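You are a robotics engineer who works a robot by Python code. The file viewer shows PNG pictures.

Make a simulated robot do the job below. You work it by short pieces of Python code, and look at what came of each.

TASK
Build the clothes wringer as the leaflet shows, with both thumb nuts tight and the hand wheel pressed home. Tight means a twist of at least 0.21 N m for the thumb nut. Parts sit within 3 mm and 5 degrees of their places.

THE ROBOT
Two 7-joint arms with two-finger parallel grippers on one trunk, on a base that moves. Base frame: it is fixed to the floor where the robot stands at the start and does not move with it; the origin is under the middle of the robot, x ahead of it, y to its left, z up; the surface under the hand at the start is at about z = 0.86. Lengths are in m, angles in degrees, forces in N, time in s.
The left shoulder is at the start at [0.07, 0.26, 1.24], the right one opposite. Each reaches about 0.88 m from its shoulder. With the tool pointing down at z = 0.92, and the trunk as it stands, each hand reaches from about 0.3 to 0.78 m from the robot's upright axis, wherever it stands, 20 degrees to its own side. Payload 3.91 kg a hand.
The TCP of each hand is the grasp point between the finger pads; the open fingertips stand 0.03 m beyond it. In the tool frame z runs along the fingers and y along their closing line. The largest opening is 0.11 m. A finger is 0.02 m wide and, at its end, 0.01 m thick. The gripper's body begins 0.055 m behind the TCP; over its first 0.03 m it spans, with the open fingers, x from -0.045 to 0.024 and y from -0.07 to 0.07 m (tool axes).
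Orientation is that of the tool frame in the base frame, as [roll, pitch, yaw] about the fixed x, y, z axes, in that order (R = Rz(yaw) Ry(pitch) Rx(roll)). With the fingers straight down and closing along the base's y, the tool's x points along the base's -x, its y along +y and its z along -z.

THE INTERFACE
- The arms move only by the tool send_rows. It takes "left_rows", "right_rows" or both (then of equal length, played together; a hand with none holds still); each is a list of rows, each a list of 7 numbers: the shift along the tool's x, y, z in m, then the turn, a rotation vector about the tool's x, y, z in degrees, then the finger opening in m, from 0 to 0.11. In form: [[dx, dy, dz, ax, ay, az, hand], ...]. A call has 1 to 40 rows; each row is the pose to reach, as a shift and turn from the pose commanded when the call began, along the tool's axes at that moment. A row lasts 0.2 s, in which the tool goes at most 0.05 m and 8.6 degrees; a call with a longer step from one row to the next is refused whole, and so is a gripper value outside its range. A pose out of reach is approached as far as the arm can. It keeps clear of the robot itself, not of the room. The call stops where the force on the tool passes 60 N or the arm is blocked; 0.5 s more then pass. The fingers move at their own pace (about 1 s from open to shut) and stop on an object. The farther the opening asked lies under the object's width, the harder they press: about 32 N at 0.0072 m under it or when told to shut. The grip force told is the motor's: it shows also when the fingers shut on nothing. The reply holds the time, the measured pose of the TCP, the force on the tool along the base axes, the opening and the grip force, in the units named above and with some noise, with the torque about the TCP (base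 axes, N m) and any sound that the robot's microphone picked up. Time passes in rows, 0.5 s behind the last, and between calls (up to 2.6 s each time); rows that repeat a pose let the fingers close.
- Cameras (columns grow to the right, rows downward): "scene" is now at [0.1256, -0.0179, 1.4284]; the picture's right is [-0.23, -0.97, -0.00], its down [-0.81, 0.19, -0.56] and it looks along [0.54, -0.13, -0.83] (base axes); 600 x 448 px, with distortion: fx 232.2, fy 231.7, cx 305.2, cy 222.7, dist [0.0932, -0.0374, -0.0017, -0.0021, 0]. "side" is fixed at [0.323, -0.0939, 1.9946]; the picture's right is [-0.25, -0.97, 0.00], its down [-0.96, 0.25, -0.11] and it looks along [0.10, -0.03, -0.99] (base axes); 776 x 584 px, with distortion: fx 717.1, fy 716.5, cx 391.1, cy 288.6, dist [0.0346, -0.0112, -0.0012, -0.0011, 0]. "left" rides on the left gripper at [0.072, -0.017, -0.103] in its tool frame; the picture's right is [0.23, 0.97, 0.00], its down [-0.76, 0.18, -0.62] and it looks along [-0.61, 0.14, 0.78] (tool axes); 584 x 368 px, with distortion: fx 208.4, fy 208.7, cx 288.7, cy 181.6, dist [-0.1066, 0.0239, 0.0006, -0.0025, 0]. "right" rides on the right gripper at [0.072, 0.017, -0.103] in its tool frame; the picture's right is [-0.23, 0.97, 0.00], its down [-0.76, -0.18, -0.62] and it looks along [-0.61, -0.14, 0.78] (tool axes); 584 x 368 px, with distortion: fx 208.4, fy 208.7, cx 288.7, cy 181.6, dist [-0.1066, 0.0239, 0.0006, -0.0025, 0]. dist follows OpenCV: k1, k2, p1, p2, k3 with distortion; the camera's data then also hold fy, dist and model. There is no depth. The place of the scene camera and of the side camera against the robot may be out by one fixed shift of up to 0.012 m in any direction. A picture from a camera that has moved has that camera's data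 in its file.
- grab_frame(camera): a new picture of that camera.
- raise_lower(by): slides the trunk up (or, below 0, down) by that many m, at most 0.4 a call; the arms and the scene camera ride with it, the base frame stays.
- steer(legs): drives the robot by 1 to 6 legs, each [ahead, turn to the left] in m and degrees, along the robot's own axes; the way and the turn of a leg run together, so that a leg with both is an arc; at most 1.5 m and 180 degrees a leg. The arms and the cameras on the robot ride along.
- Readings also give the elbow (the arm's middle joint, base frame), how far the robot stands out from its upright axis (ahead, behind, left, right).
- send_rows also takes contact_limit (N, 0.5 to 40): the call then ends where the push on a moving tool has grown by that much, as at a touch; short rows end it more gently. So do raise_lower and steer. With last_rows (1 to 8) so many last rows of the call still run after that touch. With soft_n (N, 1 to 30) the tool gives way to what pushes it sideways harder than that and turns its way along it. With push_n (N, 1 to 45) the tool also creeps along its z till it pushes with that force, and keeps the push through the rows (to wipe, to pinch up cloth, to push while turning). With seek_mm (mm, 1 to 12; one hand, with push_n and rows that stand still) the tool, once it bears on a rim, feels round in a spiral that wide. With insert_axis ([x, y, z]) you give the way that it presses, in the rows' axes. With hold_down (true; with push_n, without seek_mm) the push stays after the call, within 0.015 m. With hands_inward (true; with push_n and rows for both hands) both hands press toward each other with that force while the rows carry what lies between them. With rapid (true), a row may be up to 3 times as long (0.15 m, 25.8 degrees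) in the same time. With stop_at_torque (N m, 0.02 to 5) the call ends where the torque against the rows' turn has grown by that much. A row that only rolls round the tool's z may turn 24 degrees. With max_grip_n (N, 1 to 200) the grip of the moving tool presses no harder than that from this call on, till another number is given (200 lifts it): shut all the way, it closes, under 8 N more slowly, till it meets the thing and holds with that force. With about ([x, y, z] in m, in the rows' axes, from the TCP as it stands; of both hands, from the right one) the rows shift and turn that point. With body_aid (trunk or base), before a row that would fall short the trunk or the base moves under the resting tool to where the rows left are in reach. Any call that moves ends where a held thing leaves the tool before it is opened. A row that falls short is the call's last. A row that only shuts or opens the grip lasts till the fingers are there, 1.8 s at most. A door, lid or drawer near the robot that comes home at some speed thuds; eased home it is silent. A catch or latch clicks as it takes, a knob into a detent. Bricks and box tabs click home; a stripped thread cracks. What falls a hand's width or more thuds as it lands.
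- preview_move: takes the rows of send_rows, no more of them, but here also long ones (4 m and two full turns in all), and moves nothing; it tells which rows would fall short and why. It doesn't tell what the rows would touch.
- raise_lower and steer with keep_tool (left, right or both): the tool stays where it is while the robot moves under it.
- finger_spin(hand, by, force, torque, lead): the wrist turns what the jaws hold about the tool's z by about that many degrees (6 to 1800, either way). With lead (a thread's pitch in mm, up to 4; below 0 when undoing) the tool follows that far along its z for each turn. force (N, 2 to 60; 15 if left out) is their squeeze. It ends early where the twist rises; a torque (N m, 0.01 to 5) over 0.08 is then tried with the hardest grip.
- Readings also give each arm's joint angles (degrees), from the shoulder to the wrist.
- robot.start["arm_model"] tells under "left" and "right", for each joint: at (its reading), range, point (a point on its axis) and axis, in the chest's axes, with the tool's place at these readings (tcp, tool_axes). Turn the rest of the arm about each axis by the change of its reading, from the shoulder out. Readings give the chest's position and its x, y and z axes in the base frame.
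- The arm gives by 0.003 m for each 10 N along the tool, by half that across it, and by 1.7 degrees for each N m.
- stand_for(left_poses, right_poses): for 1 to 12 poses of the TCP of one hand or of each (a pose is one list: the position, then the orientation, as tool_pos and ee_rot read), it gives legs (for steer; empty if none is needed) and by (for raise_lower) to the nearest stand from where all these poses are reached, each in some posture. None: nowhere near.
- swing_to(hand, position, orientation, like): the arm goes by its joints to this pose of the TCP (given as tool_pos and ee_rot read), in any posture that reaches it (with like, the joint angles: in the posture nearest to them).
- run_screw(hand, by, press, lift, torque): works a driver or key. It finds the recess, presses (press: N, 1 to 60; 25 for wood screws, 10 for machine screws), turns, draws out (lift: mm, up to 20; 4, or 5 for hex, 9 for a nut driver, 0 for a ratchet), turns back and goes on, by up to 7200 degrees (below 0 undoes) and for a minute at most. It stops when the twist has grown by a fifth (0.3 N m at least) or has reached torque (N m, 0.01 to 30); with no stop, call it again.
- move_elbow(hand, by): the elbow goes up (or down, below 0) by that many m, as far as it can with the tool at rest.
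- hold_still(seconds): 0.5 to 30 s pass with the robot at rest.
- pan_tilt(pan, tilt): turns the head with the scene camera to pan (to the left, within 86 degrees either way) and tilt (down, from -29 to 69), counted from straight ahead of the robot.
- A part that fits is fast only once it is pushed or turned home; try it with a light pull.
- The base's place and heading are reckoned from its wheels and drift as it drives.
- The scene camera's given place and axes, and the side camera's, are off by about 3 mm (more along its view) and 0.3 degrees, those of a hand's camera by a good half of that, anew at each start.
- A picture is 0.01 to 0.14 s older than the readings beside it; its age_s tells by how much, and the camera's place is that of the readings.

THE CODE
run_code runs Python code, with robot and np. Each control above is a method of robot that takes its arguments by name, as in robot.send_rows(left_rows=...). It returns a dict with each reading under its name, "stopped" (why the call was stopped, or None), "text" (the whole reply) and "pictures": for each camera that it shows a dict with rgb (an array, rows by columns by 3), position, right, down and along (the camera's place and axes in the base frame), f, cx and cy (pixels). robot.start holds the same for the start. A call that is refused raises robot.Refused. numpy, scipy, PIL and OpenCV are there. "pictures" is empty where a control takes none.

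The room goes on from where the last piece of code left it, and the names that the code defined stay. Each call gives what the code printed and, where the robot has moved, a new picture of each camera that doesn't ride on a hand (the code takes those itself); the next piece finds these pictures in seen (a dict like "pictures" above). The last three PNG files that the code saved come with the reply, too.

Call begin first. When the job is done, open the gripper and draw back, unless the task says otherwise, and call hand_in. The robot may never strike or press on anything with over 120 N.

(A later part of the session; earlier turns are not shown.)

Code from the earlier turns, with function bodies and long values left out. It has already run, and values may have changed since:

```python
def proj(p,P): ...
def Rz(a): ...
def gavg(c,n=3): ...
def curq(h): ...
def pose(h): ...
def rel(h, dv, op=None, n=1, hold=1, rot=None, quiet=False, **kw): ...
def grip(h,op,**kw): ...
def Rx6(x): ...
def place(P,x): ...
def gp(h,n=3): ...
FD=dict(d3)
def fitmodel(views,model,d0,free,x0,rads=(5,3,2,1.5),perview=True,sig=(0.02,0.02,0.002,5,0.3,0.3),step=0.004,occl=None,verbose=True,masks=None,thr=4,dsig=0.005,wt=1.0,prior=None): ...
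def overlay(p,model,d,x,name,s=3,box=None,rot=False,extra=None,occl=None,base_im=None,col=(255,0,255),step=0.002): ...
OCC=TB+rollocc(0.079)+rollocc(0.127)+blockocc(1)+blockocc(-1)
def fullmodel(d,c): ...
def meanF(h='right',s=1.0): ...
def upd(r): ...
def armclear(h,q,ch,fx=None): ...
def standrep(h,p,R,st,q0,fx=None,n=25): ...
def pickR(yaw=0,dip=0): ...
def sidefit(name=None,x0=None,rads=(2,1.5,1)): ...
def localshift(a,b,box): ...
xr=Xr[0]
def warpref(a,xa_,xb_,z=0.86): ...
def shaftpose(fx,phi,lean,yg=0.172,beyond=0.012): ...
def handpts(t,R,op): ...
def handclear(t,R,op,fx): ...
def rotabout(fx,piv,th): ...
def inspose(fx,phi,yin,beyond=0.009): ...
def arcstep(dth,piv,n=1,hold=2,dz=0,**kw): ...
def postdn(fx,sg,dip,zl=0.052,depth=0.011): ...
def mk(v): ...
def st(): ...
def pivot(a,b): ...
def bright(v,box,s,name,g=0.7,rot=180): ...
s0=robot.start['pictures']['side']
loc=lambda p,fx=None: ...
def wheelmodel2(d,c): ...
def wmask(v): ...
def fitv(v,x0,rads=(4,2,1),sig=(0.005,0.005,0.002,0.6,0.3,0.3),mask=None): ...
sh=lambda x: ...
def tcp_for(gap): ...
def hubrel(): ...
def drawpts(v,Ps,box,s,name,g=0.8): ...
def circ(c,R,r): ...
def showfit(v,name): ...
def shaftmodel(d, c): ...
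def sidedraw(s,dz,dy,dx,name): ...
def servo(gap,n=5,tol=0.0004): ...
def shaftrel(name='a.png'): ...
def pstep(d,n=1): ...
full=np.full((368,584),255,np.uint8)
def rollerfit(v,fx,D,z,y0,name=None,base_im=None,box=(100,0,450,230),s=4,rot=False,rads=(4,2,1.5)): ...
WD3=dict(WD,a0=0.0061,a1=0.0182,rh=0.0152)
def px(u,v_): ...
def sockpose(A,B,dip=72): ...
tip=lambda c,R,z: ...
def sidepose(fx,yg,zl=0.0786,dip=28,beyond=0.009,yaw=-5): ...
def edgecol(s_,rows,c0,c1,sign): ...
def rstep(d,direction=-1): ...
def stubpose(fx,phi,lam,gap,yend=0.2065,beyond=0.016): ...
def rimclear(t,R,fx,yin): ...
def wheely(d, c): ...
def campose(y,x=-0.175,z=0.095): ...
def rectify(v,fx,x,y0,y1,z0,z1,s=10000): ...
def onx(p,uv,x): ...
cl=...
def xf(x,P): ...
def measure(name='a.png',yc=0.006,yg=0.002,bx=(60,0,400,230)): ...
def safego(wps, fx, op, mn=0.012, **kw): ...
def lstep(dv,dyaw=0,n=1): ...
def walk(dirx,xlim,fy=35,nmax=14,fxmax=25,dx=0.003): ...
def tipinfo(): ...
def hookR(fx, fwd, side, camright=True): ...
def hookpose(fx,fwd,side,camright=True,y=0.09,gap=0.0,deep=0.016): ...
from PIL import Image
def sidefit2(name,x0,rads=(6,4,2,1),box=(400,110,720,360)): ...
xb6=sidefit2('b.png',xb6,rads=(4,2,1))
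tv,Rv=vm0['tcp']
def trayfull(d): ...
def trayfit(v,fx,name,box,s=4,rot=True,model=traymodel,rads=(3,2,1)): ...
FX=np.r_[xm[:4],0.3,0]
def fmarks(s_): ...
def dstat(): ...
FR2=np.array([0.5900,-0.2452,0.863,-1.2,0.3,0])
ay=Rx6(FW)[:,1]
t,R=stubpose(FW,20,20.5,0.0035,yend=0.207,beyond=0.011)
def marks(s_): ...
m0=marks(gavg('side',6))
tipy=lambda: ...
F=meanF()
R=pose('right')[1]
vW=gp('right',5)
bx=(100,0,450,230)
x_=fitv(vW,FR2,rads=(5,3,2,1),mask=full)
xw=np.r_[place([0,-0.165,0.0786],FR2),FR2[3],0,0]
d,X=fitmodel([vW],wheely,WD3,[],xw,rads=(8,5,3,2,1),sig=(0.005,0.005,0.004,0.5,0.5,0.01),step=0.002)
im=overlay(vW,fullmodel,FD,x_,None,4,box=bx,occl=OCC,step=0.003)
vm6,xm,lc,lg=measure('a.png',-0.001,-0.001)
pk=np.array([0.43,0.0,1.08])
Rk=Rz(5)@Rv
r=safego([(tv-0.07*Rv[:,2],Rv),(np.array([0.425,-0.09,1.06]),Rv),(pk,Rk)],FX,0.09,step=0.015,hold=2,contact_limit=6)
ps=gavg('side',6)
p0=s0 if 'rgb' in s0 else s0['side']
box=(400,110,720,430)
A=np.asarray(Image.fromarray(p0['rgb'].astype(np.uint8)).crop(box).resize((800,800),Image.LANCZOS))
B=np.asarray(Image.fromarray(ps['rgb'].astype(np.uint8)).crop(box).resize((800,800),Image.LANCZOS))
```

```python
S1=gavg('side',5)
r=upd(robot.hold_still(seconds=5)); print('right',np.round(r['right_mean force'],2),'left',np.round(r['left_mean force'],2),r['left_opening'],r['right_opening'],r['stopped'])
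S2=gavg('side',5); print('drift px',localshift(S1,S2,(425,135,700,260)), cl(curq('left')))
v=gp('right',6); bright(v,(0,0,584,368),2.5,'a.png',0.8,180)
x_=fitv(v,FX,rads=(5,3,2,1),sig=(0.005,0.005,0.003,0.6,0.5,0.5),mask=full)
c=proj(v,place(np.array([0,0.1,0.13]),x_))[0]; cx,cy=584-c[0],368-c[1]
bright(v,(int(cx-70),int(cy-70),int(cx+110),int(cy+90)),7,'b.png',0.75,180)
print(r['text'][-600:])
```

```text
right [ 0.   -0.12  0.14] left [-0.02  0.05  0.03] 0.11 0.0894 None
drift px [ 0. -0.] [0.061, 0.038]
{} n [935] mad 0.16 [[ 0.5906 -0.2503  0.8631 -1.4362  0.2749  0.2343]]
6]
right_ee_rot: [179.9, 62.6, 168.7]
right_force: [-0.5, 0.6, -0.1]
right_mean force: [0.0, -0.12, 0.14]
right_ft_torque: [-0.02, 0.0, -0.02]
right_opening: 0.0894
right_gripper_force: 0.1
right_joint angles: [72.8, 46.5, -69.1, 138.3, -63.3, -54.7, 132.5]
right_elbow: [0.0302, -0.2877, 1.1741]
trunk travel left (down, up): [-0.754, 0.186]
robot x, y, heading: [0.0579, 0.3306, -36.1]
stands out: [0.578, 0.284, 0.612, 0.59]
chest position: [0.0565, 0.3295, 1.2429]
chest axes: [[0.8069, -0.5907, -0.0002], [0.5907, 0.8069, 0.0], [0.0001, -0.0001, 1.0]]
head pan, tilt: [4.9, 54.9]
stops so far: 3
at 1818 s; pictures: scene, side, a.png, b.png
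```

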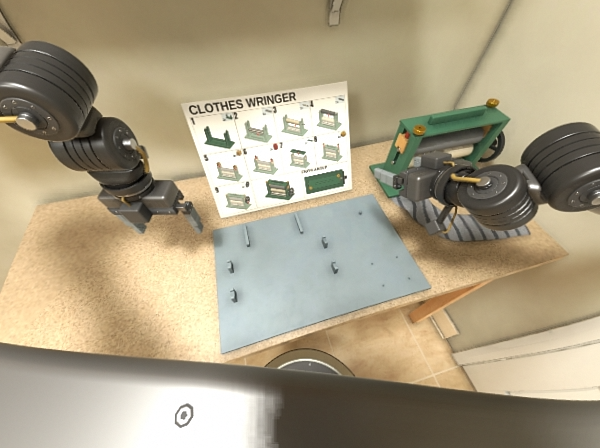

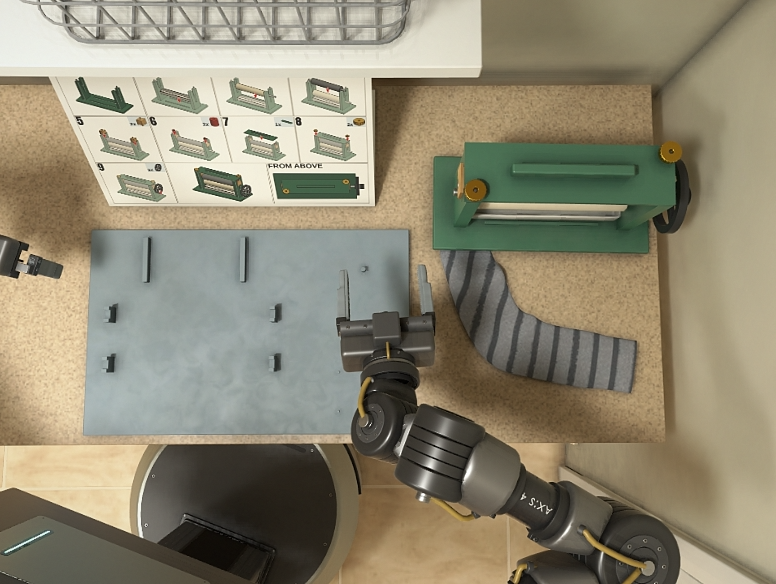

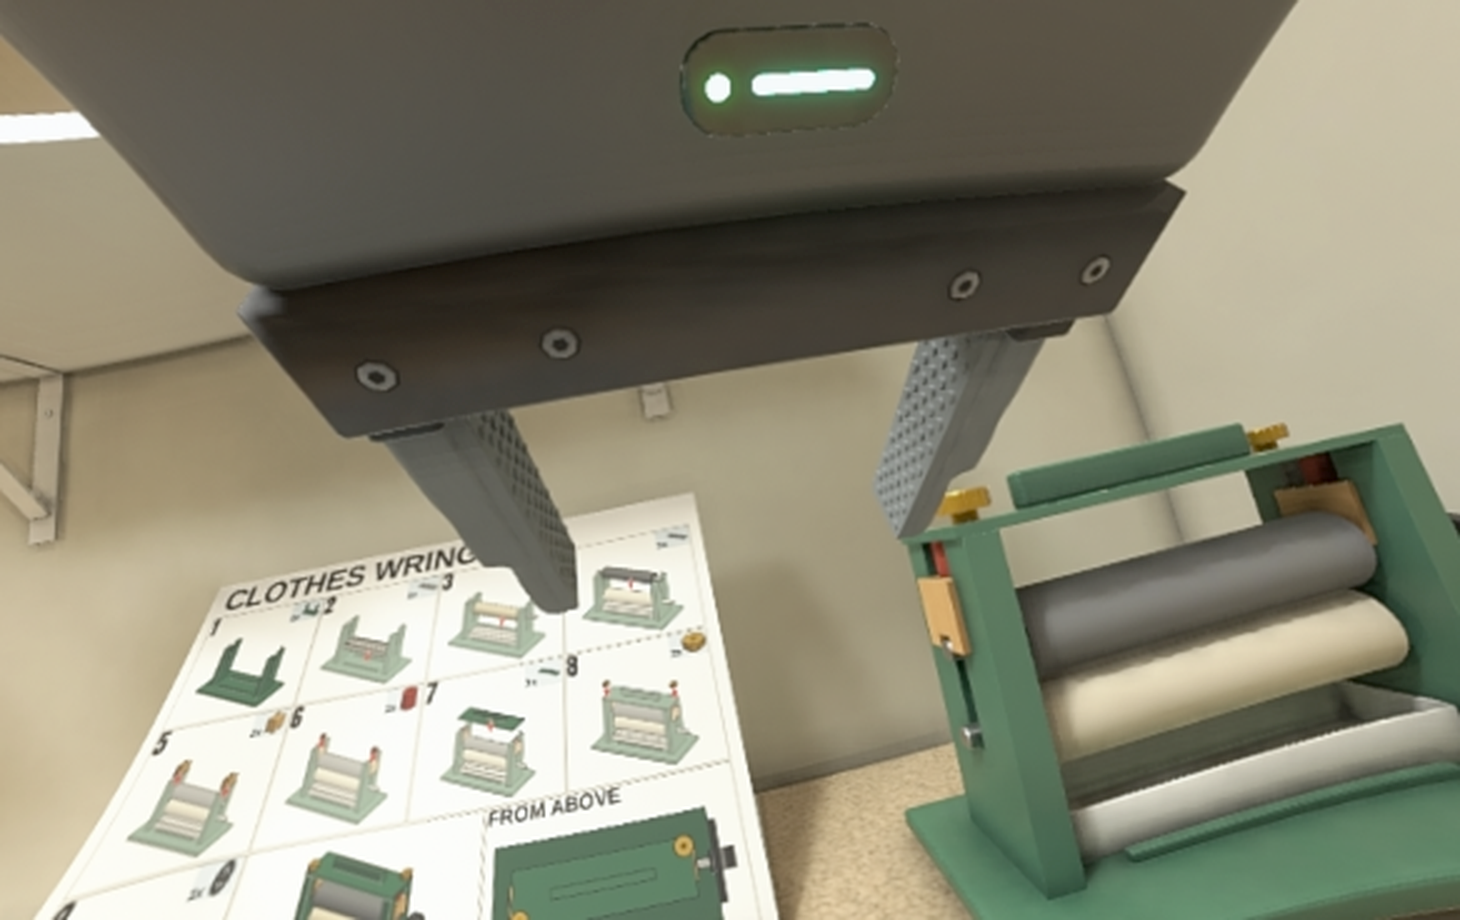

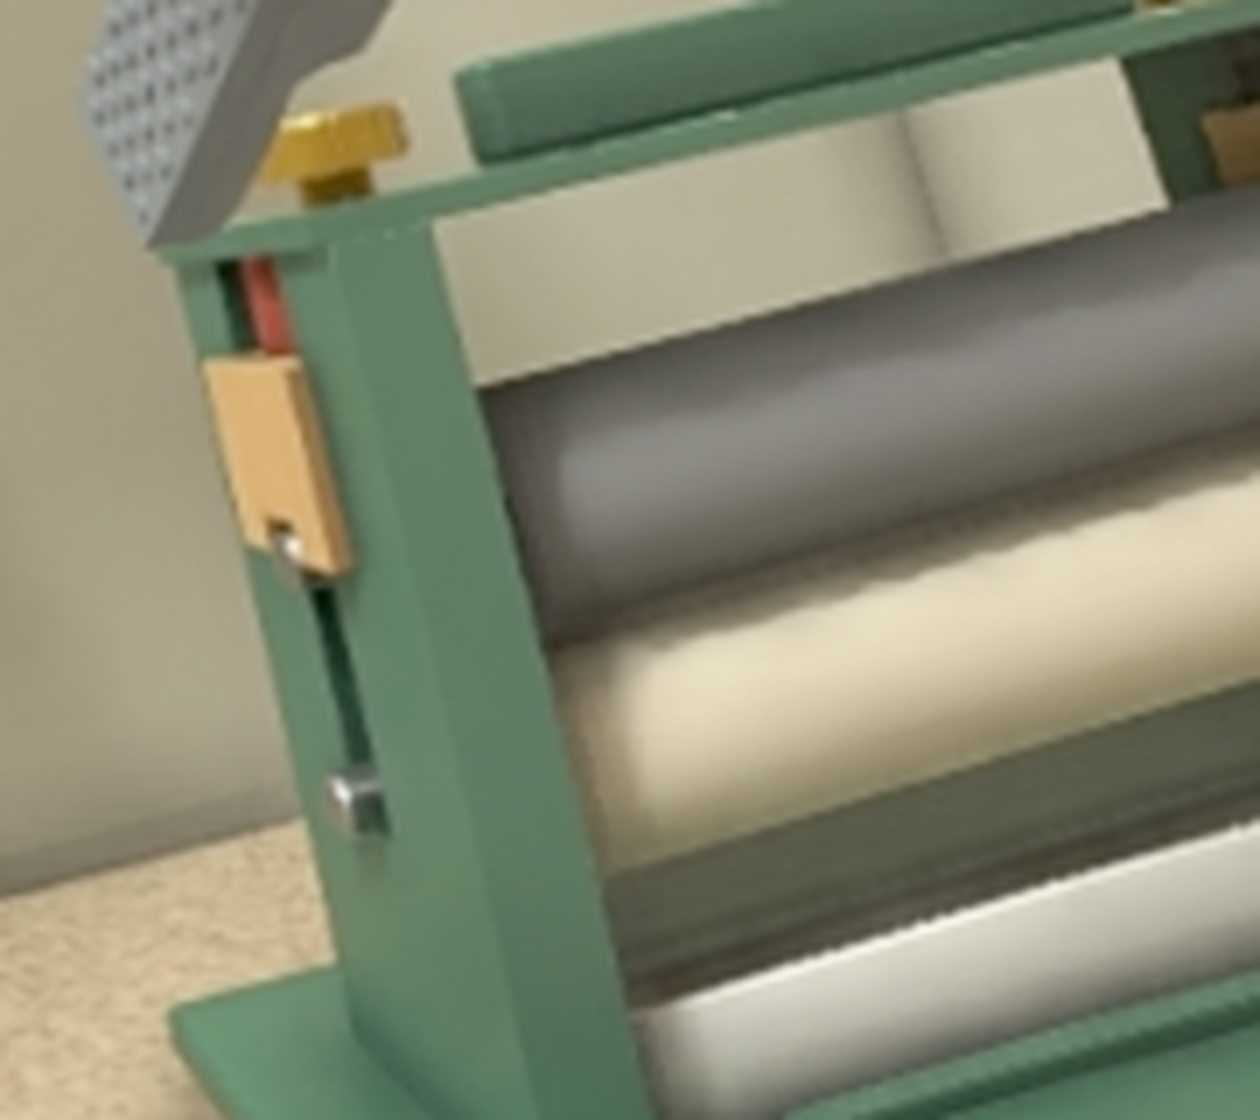

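Request:
hand_in()

```text
Handed in.
```

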